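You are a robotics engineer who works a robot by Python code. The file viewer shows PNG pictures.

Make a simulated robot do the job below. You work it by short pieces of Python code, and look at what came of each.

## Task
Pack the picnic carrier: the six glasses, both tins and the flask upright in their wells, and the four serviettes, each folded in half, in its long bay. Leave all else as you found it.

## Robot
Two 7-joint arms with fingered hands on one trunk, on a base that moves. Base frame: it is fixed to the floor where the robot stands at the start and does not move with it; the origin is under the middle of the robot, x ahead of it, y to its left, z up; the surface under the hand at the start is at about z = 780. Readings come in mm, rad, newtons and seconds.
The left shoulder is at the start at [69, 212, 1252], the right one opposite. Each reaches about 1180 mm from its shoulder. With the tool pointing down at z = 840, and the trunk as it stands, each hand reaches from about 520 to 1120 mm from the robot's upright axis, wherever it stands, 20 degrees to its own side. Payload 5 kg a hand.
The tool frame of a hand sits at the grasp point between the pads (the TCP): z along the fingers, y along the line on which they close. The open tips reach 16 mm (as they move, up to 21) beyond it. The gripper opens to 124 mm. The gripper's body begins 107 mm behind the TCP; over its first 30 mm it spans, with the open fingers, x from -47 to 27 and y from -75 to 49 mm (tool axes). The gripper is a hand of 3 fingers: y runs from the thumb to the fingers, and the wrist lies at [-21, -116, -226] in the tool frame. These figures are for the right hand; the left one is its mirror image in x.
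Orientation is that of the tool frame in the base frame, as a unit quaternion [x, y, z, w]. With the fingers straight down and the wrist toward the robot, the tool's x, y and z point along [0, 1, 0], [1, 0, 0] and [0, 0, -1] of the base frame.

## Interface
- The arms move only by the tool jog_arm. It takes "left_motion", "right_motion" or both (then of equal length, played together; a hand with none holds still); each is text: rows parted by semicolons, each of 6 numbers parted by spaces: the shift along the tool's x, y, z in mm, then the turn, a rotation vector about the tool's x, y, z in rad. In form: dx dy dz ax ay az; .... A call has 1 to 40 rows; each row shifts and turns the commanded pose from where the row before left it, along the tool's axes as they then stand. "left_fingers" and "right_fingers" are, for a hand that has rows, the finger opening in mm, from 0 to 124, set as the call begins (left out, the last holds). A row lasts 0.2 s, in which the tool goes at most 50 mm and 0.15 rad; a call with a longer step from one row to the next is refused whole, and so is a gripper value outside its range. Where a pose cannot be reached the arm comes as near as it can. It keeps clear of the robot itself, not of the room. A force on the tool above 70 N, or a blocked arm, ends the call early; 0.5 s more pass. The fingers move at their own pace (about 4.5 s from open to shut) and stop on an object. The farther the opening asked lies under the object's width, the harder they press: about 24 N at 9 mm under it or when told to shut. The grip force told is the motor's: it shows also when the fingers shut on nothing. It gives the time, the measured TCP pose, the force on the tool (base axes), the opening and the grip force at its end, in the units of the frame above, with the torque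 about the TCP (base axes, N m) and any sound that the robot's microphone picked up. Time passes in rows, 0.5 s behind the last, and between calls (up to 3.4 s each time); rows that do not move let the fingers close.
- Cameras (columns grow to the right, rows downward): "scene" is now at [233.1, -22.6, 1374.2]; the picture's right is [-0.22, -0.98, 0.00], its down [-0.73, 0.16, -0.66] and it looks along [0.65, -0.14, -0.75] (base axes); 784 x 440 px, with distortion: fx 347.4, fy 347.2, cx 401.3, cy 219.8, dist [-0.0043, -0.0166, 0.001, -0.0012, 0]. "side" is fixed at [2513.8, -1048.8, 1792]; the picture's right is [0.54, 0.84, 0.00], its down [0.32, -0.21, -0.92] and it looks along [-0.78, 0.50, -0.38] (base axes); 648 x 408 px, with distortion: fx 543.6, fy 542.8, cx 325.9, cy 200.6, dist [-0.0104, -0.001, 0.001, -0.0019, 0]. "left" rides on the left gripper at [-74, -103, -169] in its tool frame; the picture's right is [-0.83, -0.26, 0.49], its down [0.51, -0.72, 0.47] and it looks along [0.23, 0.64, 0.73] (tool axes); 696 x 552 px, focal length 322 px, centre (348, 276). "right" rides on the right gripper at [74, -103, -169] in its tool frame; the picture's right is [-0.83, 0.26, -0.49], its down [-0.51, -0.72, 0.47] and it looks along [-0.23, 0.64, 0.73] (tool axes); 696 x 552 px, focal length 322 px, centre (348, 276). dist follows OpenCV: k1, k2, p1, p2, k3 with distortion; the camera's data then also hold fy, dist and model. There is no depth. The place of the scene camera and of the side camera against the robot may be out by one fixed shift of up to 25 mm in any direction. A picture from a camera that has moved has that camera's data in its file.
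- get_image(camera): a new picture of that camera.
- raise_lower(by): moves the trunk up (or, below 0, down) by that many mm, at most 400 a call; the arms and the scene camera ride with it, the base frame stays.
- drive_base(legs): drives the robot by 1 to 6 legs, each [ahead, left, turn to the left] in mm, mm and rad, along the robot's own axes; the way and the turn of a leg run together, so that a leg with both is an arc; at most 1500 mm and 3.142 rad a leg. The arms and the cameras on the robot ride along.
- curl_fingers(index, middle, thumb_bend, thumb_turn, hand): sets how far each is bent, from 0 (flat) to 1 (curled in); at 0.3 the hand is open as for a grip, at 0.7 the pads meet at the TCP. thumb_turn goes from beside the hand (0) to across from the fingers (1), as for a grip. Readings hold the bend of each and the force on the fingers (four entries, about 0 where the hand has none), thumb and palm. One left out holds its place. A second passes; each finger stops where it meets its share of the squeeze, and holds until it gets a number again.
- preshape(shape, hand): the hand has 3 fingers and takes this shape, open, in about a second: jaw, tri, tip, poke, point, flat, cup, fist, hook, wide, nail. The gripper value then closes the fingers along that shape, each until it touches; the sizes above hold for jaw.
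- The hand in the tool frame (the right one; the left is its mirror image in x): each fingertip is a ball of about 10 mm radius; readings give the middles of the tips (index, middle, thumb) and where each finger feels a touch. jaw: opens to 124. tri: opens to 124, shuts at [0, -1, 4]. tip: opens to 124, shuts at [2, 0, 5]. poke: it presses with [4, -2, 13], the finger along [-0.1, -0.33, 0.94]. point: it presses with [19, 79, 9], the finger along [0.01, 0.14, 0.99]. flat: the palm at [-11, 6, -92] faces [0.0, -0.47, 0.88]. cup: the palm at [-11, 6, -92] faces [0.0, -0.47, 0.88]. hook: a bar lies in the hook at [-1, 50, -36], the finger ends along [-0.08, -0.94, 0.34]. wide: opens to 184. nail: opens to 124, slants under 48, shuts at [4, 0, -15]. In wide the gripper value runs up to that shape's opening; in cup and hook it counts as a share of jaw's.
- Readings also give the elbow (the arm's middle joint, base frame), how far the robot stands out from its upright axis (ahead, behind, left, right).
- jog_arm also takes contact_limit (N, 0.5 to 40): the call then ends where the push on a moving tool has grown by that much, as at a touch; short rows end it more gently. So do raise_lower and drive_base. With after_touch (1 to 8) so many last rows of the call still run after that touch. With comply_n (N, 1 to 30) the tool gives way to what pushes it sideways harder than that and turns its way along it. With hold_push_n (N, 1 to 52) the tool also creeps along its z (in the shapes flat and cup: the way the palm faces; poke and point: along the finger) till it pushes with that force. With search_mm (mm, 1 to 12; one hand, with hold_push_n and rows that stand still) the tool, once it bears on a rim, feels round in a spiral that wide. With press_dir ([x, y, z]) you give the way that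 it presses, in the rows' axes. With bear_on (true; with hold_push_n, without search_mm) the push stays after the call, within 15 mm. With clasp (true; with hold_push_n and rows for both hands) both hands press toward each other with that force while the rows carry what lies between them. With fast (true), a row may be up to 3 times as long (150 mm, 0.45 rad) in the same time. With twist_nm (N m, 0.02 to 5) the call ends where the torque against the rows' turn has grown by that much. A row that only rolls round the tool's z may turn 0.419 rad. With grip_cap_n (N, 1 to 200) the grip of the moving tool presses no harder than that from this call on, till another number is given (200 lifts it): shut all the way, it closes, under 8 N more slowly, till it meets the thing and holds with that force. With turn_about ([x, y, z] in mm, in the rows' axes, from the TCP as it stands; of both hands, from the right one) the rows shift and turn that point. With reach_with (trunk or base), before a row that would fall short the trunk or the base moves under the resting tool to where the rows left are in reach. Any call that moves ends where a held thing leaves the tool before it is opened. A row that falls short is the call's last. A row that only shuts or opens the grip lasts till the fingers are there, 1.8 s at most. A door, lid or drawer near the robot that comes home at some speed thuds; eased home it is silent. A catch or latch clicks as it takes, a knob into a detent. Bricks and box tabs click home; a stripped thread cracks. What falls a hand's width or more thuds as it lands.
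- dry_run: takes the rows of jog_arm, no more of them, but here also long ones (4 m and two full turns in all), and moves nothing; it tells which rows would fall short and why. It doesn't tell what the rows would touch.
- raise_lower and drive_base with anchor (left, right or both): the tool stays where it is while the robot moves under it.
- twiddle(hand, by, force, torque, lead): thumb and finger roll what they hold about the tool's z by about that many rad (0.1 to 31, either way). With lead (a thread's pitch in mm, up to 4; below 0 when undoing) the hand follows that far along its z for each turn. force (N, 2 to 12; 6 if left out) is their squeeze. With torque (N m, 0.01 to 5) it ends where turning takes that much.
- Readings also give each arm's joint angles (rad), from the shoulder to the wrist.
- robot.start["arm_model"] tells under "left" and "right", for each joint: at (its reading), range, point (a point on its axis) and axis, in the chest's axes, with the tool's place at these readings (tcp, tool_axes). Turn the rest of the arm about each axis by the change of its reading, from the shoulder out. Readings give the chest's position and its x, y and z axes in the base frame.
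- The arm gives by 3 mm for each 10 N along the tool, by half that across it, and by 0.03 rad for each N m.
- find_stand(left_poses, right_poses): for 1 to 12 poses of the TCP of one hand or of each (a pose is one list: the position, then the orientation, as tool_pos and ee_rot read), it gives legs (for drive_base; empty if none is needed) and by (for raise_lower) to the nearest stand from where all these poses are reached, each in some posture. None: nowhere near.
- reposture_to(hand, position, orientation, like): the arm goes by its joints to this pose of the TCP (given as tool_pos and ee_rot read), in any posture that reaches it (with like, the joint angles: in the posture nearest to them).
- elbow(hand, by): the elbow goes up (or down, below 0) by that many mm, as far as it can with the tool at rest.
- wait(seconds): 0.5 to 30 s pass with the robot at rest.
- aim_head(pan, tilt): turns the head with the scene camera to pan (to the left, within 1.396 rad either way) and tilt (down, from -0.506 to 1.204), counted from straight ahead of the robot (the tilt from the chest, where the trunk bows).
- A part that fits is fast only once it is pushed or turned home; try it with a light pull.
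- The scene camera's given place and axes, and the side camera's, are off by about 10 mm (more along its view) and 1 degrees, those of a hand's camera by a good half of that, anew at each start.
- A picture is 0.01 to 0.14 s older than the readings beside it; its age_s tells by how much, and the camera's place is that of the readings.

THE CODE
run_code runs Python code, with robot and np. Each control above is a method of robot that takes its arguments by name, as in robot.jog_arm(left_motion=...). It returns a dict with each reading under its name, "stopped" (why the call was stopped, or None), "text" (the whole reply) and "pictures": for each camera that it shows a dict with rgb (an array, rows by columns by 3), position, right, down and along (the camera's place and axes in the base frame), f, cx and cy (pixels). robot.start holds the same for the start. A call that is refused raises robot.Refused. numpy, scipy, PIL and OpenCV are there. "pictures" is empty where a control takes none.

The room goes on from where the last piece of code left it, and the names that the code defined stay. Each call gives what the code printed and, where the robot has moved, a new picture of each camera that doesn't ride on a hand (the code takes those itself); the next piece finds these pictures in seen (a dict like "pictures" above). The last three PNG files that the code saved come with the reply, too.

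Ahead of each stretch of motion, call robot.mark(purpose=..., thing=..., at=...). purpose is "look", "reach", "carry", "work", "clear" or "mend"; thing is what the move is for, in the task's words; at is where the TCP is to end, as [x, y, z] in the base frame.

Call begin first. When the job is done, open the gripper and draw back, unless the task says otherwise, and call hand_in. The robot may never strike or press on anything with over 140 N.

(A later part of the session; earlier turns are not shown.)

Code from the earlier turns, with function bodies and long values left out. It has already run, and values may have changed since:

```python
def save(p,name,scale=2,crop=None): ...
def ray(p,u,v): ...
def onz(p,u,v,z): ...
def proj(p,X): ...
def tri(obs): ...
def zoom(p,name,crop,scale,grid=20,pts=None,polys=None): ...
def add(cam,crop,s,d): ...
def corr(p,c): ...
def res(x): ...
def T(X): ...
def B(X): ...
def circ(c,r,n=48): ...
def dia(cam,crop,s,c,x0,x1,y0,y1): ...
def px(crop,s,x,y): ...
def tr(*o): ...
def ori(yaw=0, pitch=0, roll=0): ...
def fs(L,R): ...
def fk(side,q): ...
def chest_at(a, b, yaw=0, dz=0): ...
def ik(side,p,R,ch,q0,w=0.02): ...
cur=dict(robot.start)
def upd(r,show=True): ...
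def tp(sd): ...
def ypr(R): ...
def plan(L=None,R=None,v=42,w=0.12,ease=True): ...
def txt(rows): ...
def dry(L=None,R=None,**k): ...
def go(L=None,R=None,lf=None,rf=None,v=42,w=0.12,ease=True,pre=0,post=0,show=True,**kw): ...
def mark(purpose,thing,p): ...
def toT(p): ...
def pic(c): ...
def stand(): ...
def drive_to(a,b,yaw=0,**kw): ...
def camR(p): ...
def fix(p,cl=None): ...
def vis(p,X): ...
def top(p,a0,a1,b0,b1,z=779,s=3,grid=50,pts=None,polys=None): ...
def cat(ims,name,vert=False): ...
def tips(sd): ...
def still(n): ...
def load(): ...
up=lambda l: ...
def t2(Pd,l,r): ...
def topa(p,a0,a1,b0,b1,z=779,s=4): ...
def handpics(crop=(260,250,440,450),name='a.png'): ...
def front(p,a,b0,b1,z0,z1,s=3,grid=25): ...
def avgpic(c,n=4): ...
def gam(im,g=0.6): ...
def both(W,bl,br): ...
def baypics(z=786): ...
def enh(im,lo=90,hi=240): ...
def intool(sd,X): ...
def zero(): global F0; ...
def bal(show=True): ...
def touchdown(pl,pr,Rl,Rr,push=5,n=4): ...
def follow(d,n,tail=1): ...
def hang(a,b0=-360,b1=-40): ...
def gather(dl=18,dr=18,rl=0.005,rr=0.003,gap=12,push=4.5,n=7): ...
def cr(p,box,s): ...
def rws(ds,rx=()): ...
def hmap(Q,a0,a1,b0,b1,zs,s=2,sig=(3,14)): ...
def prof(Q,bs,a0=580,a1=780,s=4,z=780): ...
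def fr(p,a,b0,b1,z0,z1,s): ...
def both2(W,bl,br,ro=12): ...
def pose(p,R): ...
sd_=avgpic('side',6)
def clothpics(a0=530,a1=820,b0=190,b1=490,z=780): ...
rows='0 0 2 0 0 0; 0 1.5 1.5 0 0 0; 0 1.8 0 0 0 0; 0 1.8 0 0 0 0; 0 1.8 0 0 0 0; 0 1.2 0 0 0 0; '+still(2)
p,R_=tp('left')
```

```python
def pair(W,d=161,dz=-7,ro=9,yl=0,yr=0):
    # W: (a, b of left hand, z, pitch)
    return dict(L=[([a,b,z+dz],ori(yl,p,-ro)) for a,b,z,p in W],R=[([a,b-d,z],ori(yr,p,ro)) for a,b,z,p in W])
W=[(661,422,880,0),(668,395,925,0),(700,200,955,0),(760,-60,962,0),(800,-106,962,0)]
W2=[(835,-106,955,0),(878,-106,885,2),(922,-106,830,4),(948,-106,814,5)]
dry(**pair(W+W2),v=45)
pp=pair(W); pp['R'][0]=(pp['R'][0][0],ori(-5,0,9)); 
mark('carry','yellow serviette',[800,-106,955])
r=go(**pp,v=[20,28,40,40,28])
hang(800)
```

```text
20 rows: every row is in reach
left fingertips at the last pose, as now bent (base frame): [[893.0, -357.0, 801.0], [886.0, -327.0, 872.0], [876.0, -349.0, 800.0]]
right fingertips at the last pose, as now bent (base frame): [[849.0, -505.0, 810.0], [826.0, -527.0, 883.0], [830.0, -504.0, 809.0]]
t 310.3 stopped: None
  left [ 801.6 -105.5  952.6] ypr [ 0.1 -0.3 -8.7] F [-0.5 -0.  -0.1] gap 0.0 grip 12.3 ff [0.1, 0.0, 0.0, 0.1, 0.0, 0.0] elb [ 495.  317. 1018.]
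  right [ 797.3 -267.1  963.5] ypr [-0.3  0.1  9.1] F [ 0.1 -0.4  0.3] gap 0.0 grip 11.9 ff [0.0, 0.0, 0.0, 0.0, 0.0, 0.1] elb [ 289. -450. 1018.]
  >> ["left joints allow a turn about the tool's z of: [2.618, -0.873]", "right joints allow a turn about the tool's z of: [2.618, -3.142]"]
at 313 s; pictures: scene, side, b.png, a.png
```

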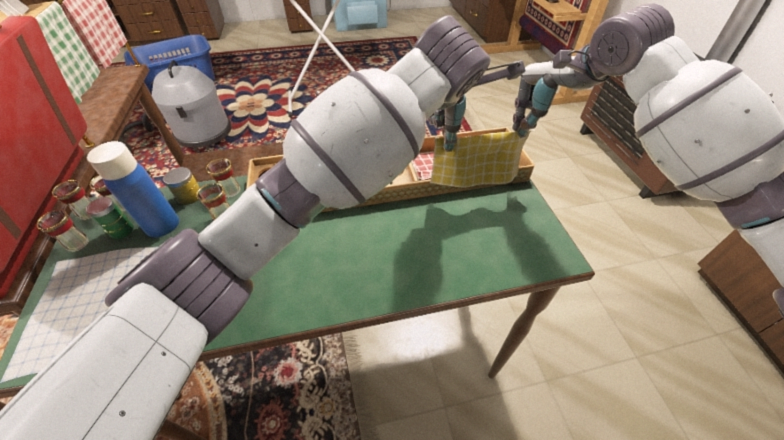

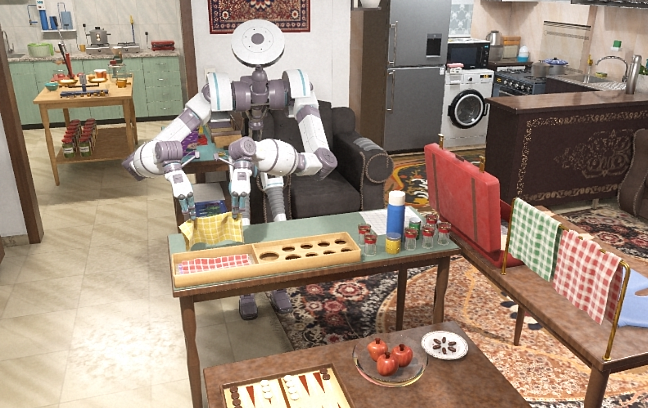

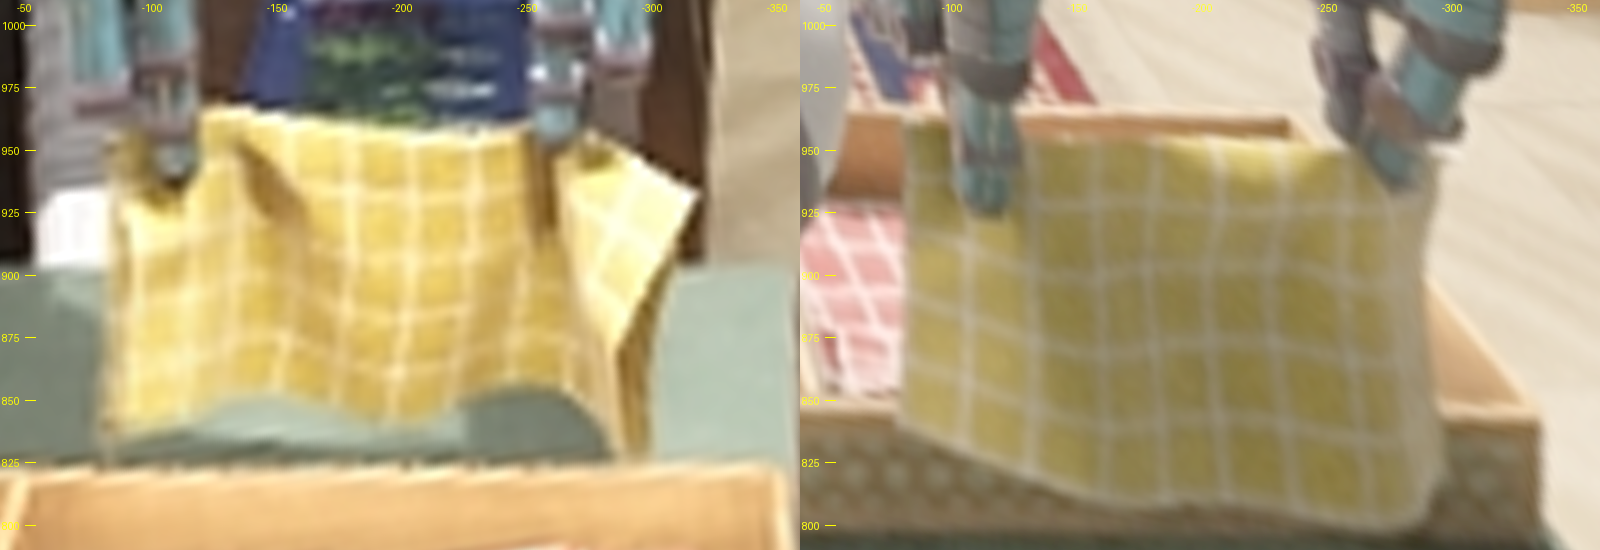

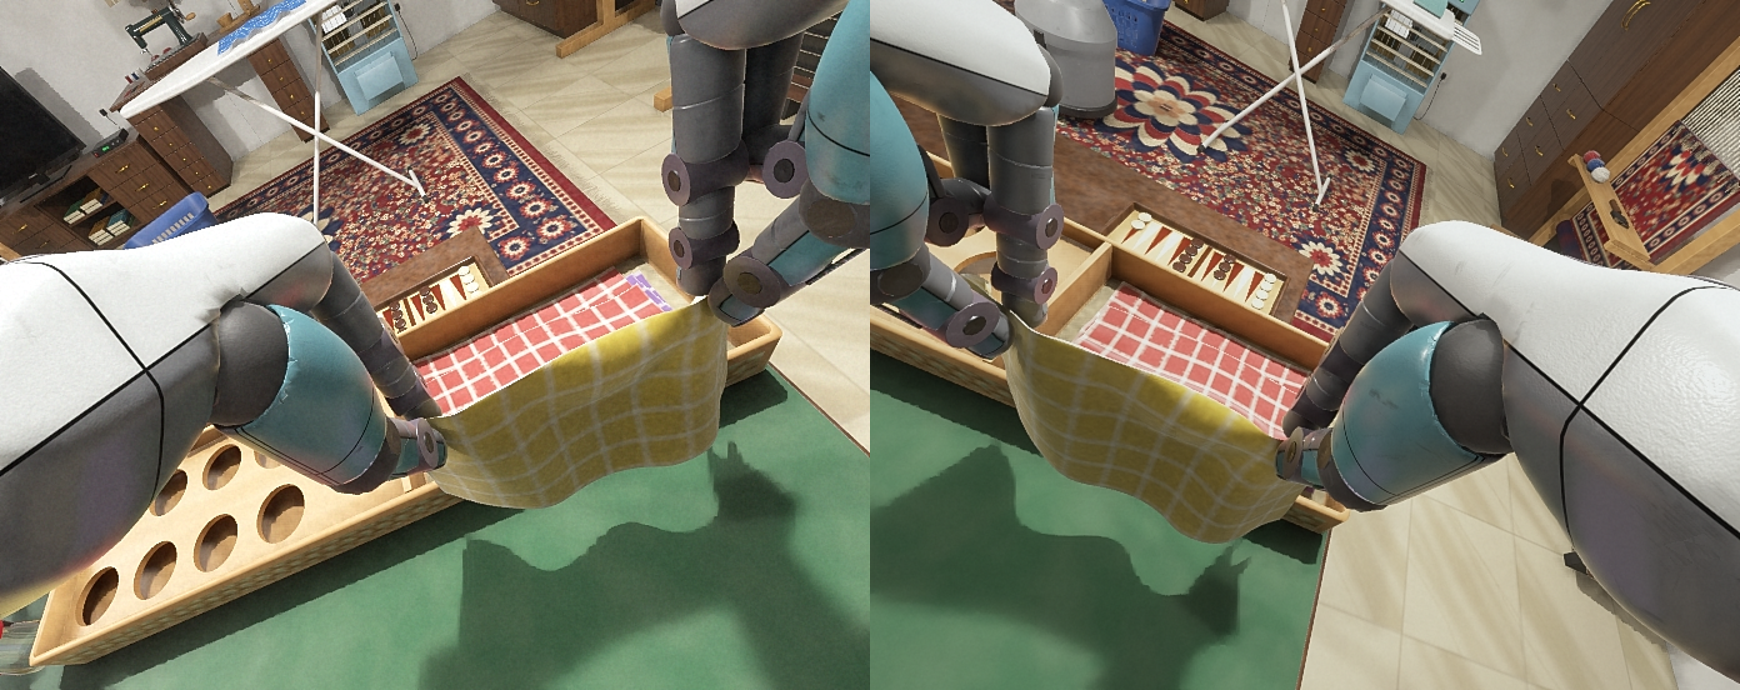

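```python
W=[(786,-106,950,0),(790,-106,932,0),(835,-106,920,0),(880,-106,890,1),(910,-106,858,3)]
mark('carry','yellow serviette',[910,-106,851])
r=go(**pair(W,d=162,yr=-6),v=18)
Q=baypics(800)
```

```text
t 315.8 stopped: None
  left [ 910.4 -106.4  851.4] ypr [-0.2  3.1 -9.3] F [-0.2  0.1  0.1] gap 0.0 grip 11.8 ff [0.1, 0.0, 0.0, 0.0, 0.0, 0.0] elb [ 501.  290. 1032.]
  right [ 909.8 -268.7  857.5] ypr [-6.1  2.8  8.6] F [ 0.  -0.4  0.4] gap 0.0 grip 11.8 ff [0.0, 0.0, 0.1, 0.0, 0.0, 0.1] elb [ 349. -379.  984.]
  >> ["left joints allow a turn about the tool's z of: [1.571, -1.047]", "right joints allow a turn about the tool's z of: [1.222, -1.571]"]
at 318 s; pictures: scene, side, a.png, b.png, c.png
```

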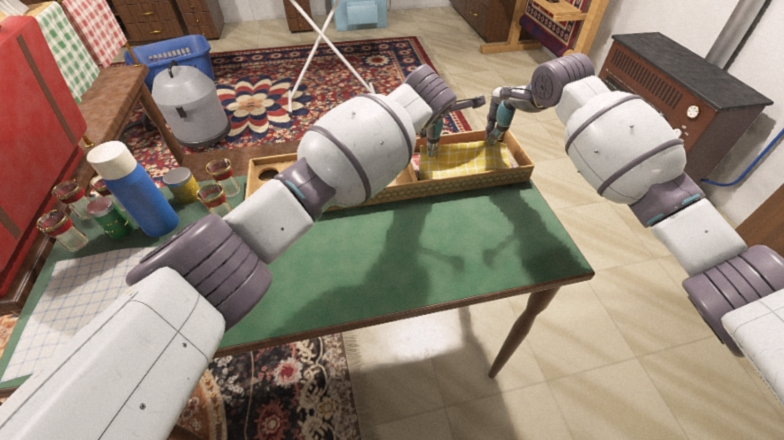

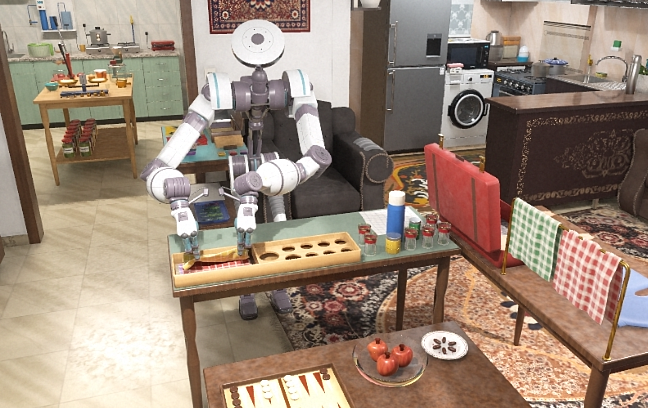

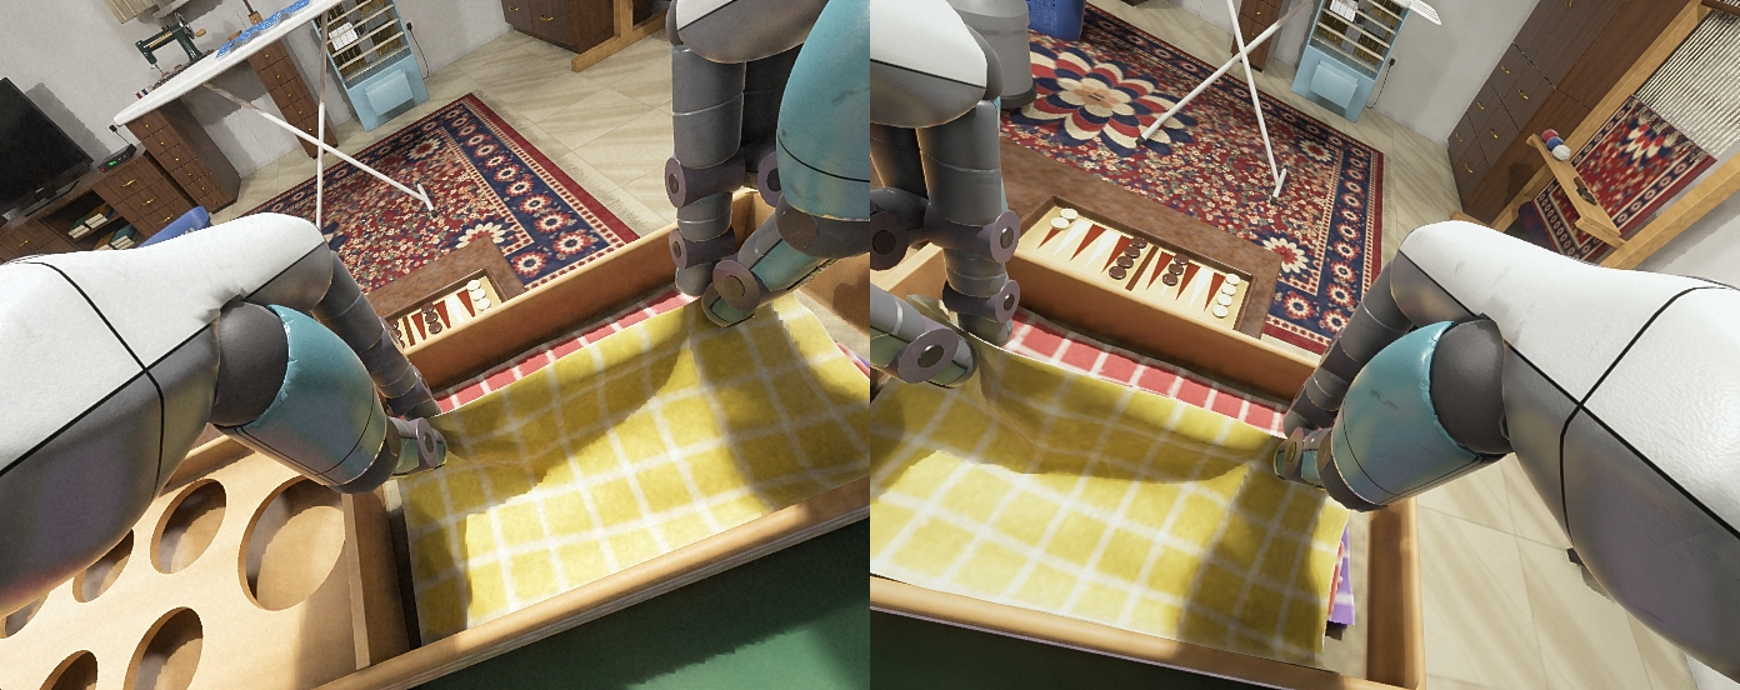

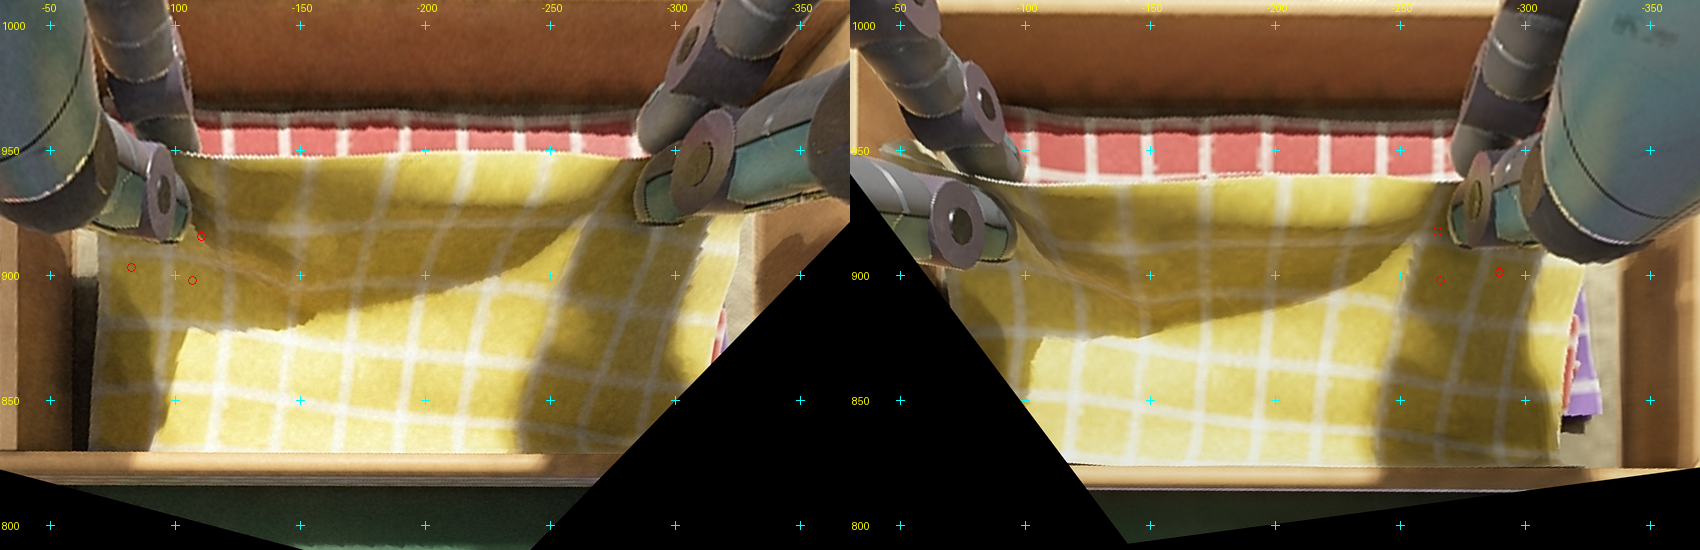

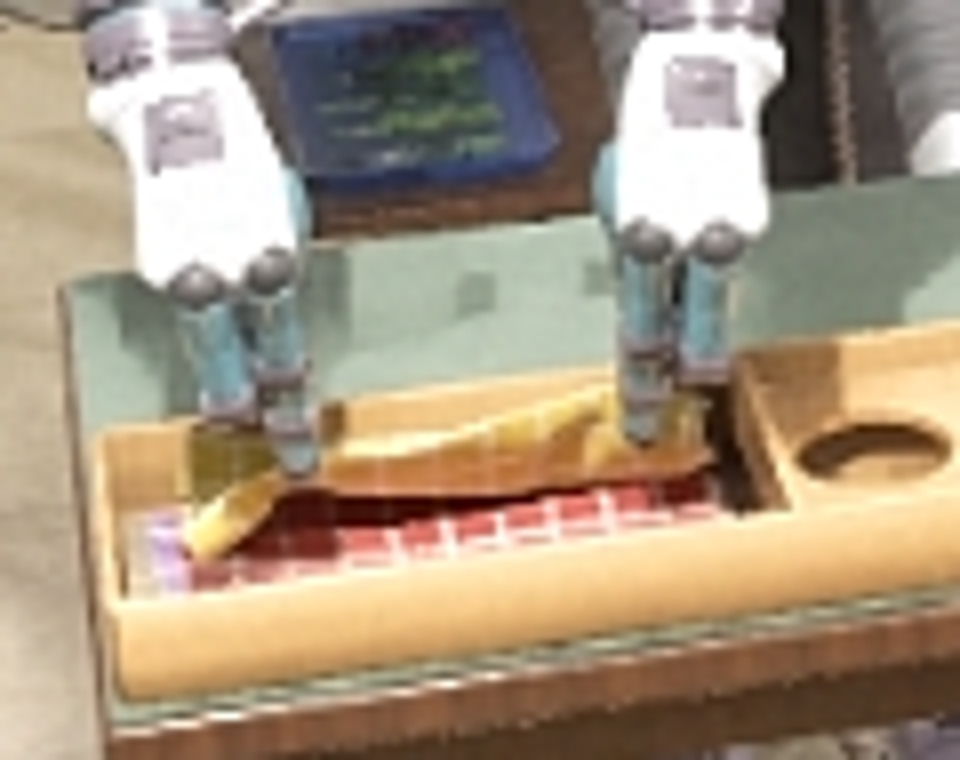

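```python
W=[(934,-108,838,4),(951,-110,818,4)]
mark('carry','yellow serviette',[951,-110,813])
r=go(**pair(W,d=162,yr=-3,dz=-4),v=13)
Q=baypics(797)
```

```text
t 319.7 stopped: None
  left [ 951.5 -109.7  814.6] ypr [ 0.2  4.2 -8.9] F [-0.1  0.2  0.3] gap 0.0 grip 12.3 ff [0.0, 0.0, 0.0, 0.0, 0.0, 0.1] elb [ 516.  263. 1072.]
  right [ 951.1 -271.6  818.5] ypr [-3.   4.   9.1] F [-0.2 -0.1  0.2] gap 0.0 grip 11.5 ff [0.0, 0.1, 0.0, 0.1, 0.0, 0.0] elb [ 377. -351.  985.]
  >> ["left joints allow a turn about the tool's z of: [1.222, -0.698]", "right joints allow a turn about the tool's z of: [1.222, -1.222]"]
at 322 s; pictures: scene, side, a.png, b.png, c.png
```

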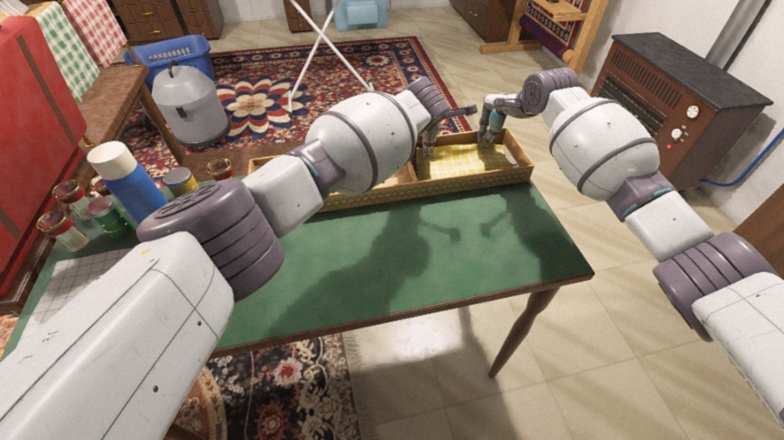

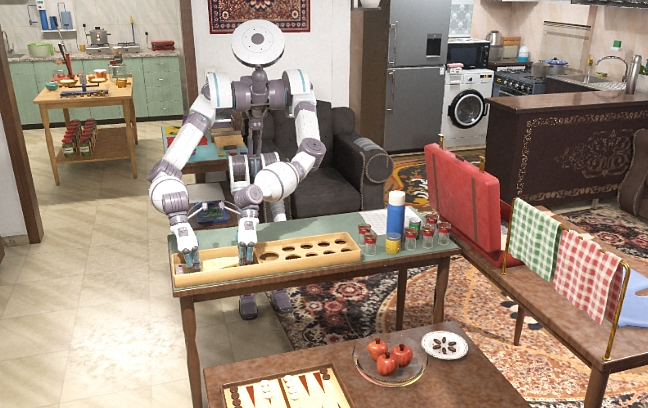

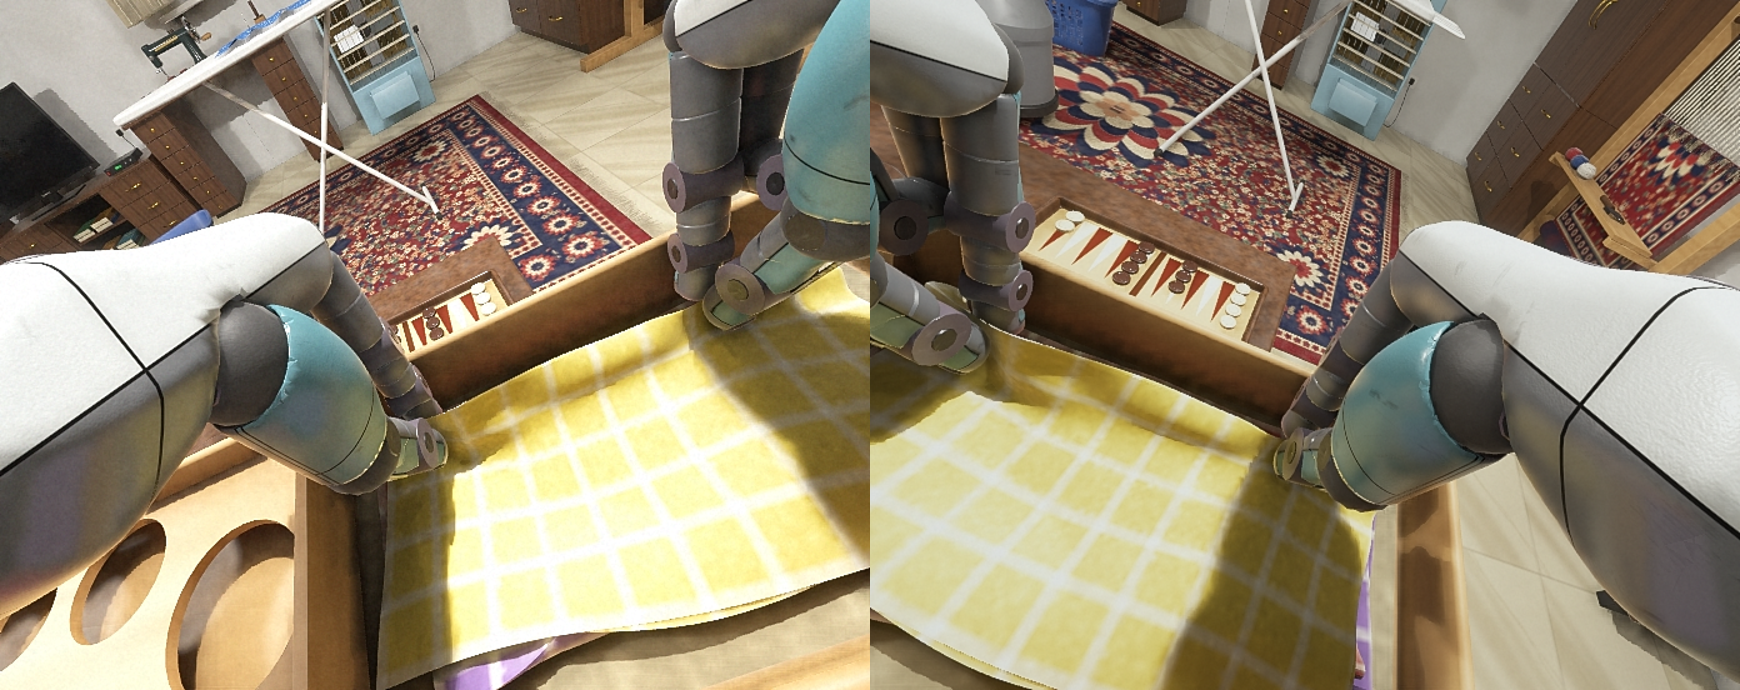

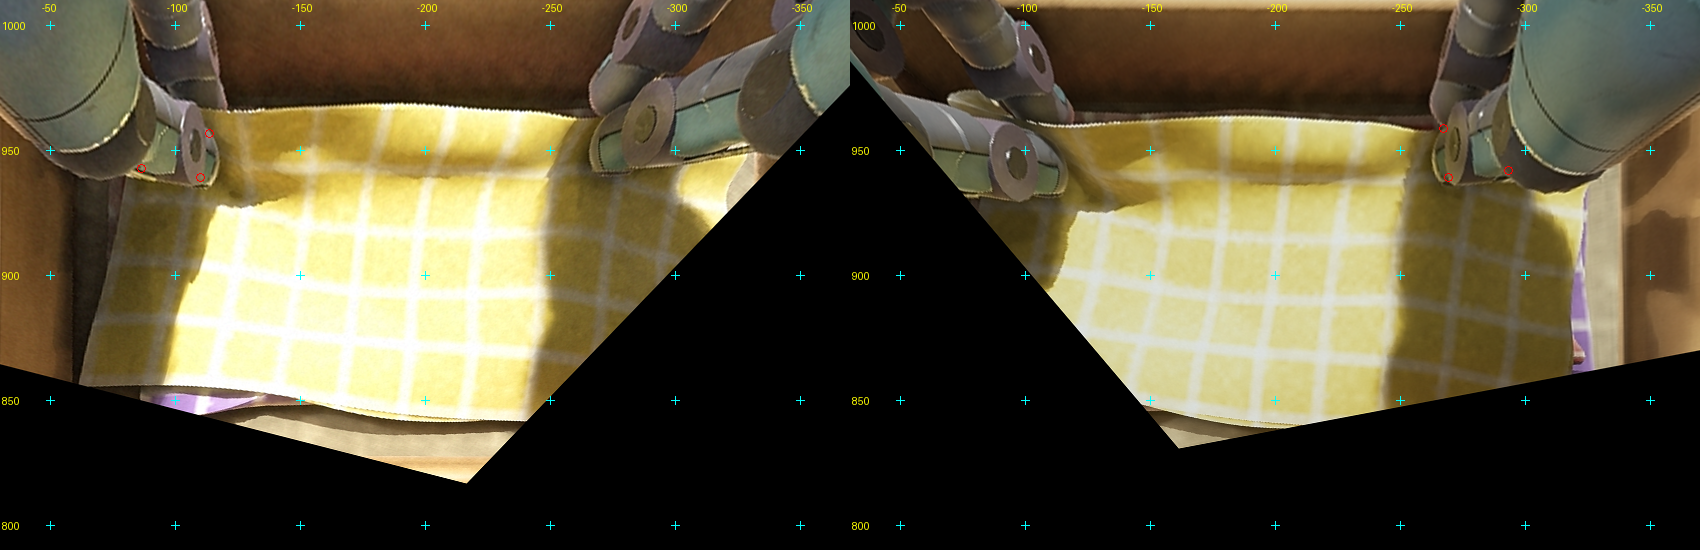

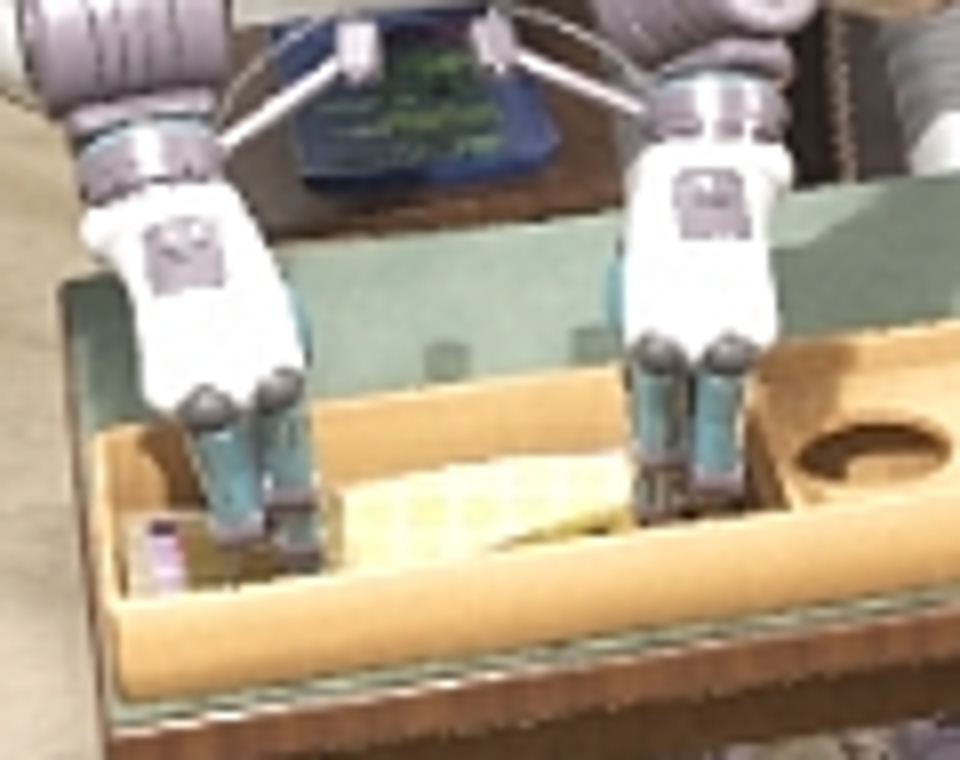

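```python
mark('clear','yellow serviette',[940,-110,885])
W=[(950,-110,822,4),(949,-110,850,4),(935,-110,885,2)]
r=go(**pair(W,d=162,yr=-3,dz=-4),v=[10,20,28],lf=16,rf=16,pre=3)
Q=baypics(797)
```

```text
t 324.5 stopped: None
  left [ 935.3 -109.9  880.6] ypr [ 0.   1.7 -9.1] F [ 0.5  0.4 -0.2] gap 17.2 grip 0.0 ff [0.0, 0.0, 0.0, 0.0, 0.0, 0.0] elb [ 539.  293. 1130.]
  right [ 934.7 -272.7  884.4] ypr [-3.1  1.9  9.1] F [ 0.1 -0.3 -0.3] gap 15.6 grip 0.0 ff [0.0, 0.0, 0.0, 0.1, 0.1, 0.0] elb [ 379. -369. 1005.]
  >> ["left joints allow a turn about the tool's z of: [1.396, -0.873]", "right joints allow a turn about the tool's z of: [1.222, -1.396]"]
at 324 s; pictures: scene, side, a.png, b.png, c.png
```

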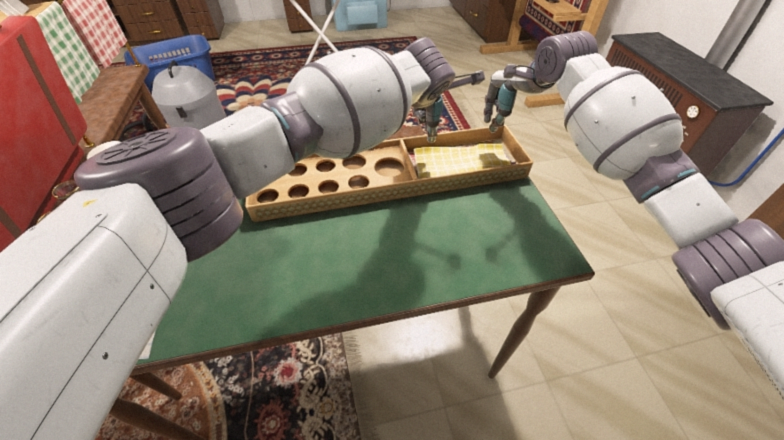

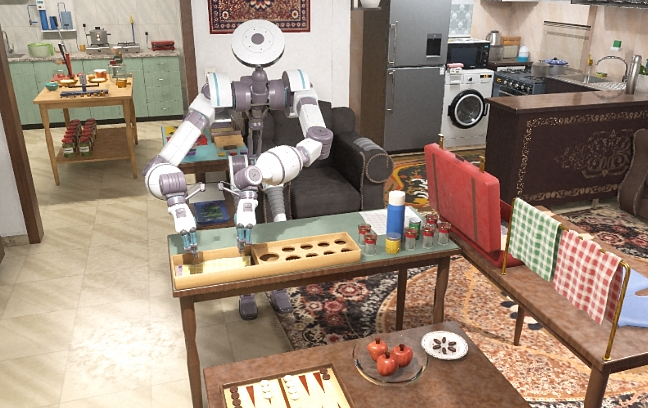

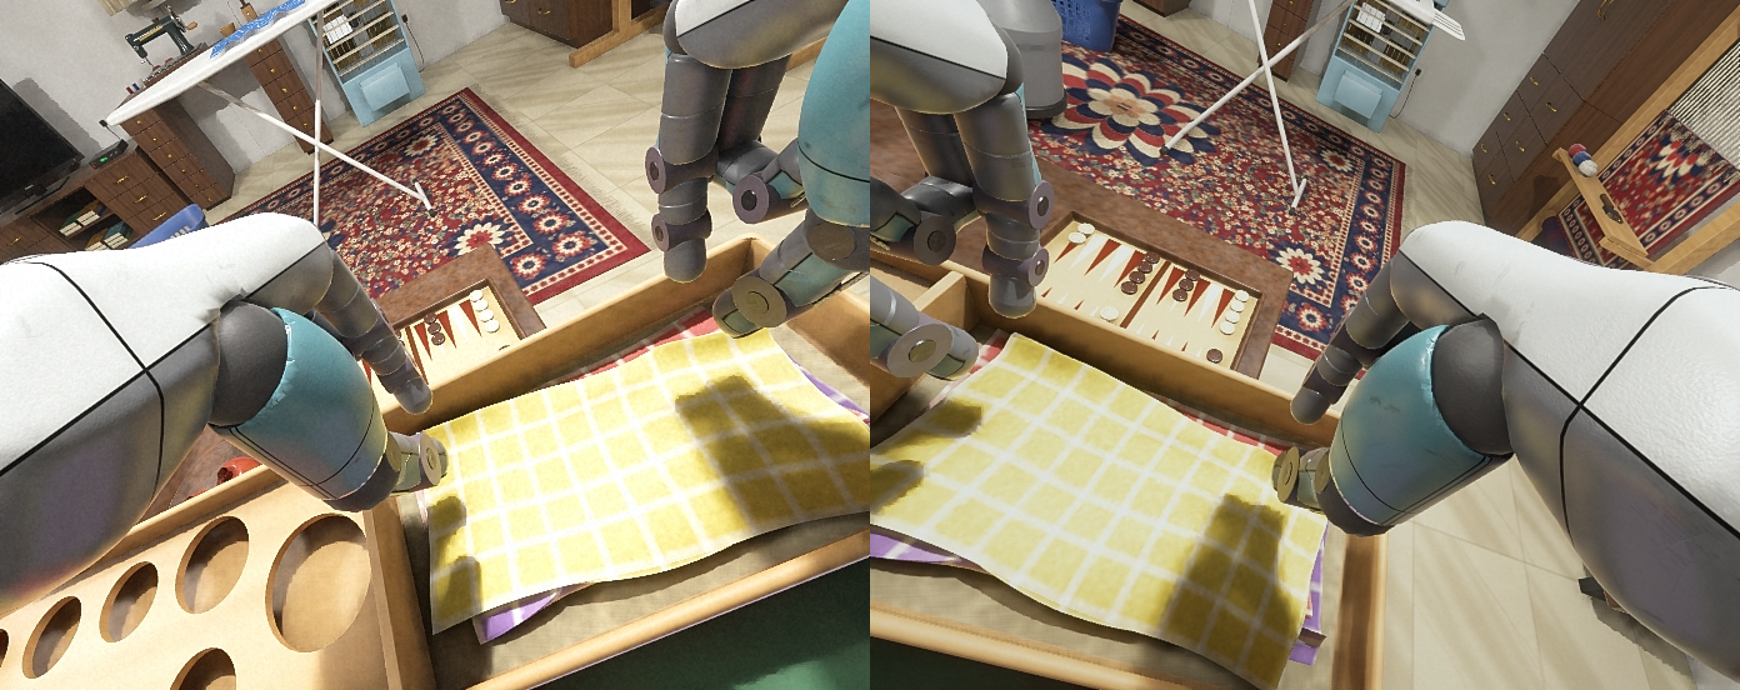

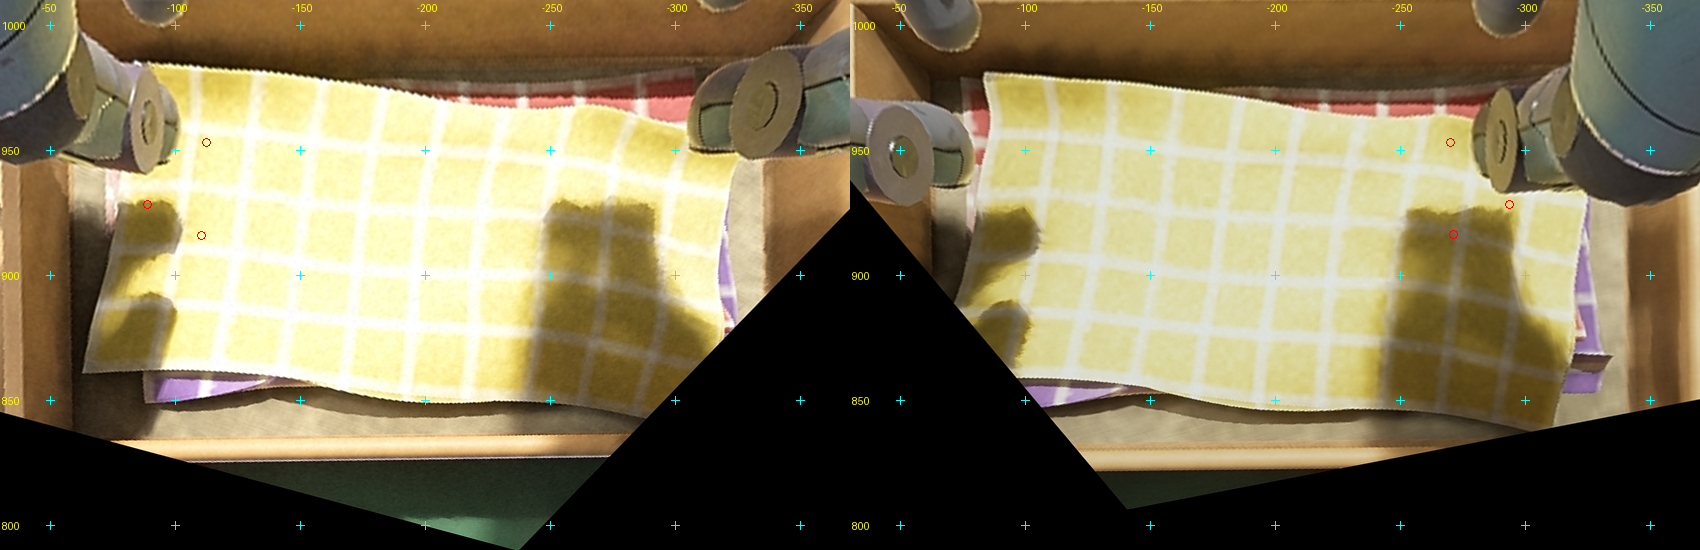

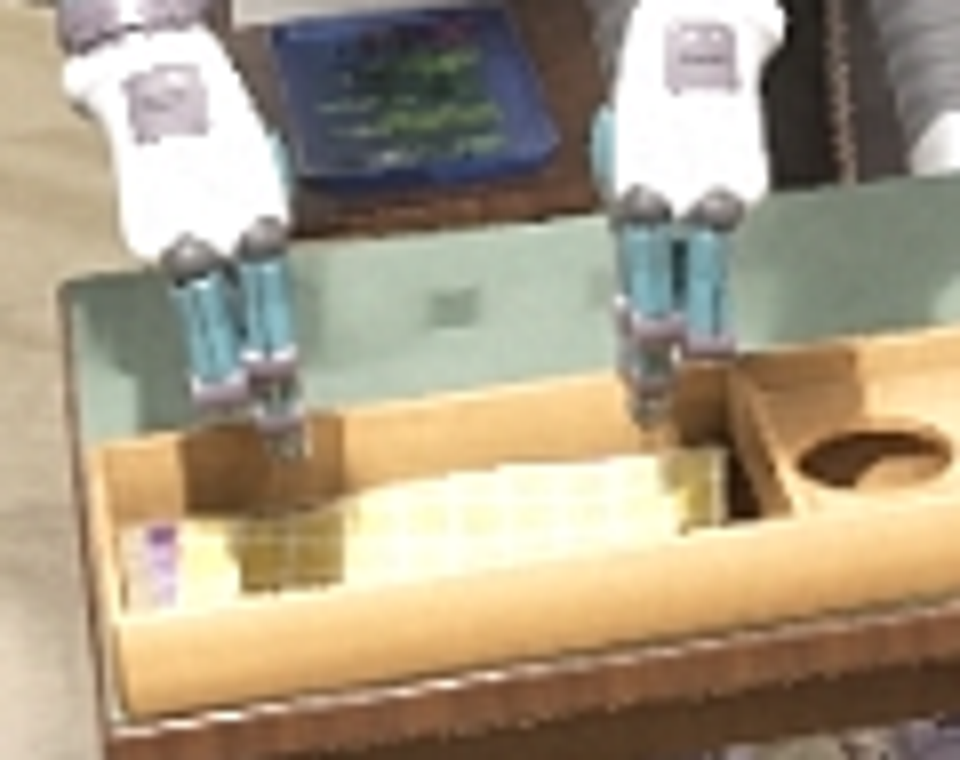

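```python
s6=avgpic('side',6); s7=avgpic('scene',4)
cat([top(fix(sd_),790,1020,-380,380,z=829,s=2),top(fix(s6),790,1020,-380,380,z=829,s=2)],'a.png',vert=True)
Q={c:avgpic(c,3) for c in ['left','right']}
cat([top(fix(Q[c]),790,1020,-380,120,z=829,s=2.6) for c in ['left','right']],'b.png',vert=True)
```

```text
at 324 s; pictures: a.png, b.png
```

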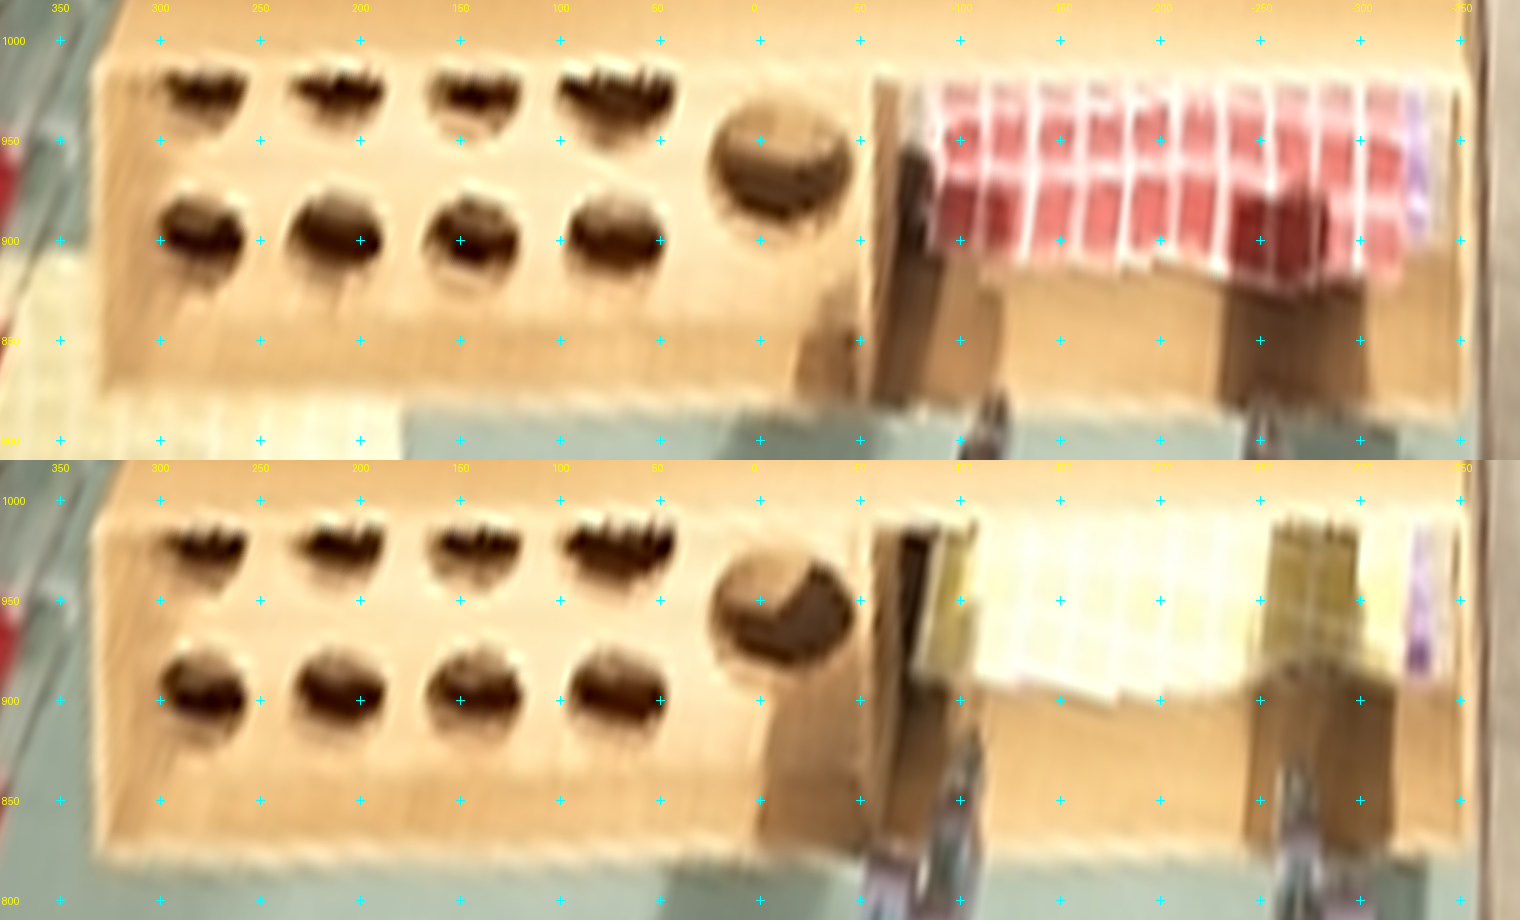

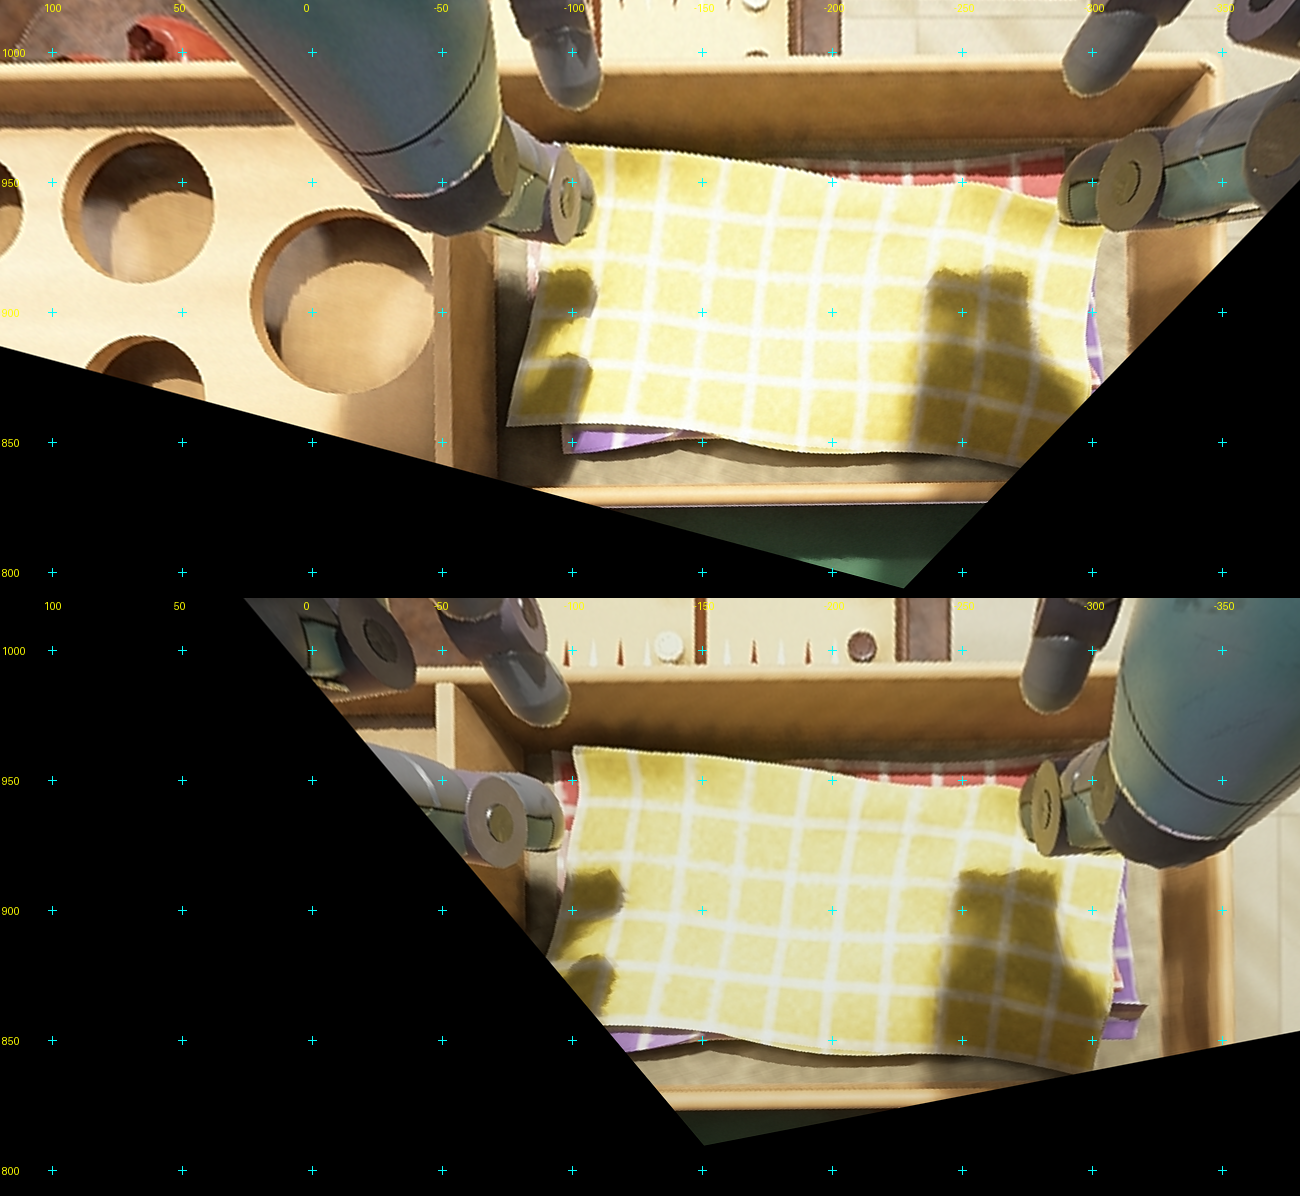

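```python
mark('reach','white serviette',[655,718,818])
r=drive_to(10,400)
s6=avgpic('side',6); s7=avgpic('scene',4)
zoom(s7,'a.png',(0,0,500,440),3,grid=50)
```

```text
t 327.9 stopped: None
  left [936.4 164.7 880.9] ypr [-0.3  1.8 -9. ] F [-0.1 -0.   0. ] gap 17.2 grip 0.1 ff [0.0, 0.1, 0.1, 0.0, 0.2, 0.0] elb [ 542.  569. 1130.]
  right [935.1   1.6 885.1] ypr [-3.4  1.9  9.1] F [ 0.3 -0.1  0.1] gap 15.6 grip 0.1 ff [0.1, 0.1, 0.0, 0.0, 0.0, 0.1] elb [ 379.  -92. 1006.]
stand (array([  9.938, 403.448]), np.float64(-0.00359798076254525))
at 328 s; pictures: scene, side, a.png
```

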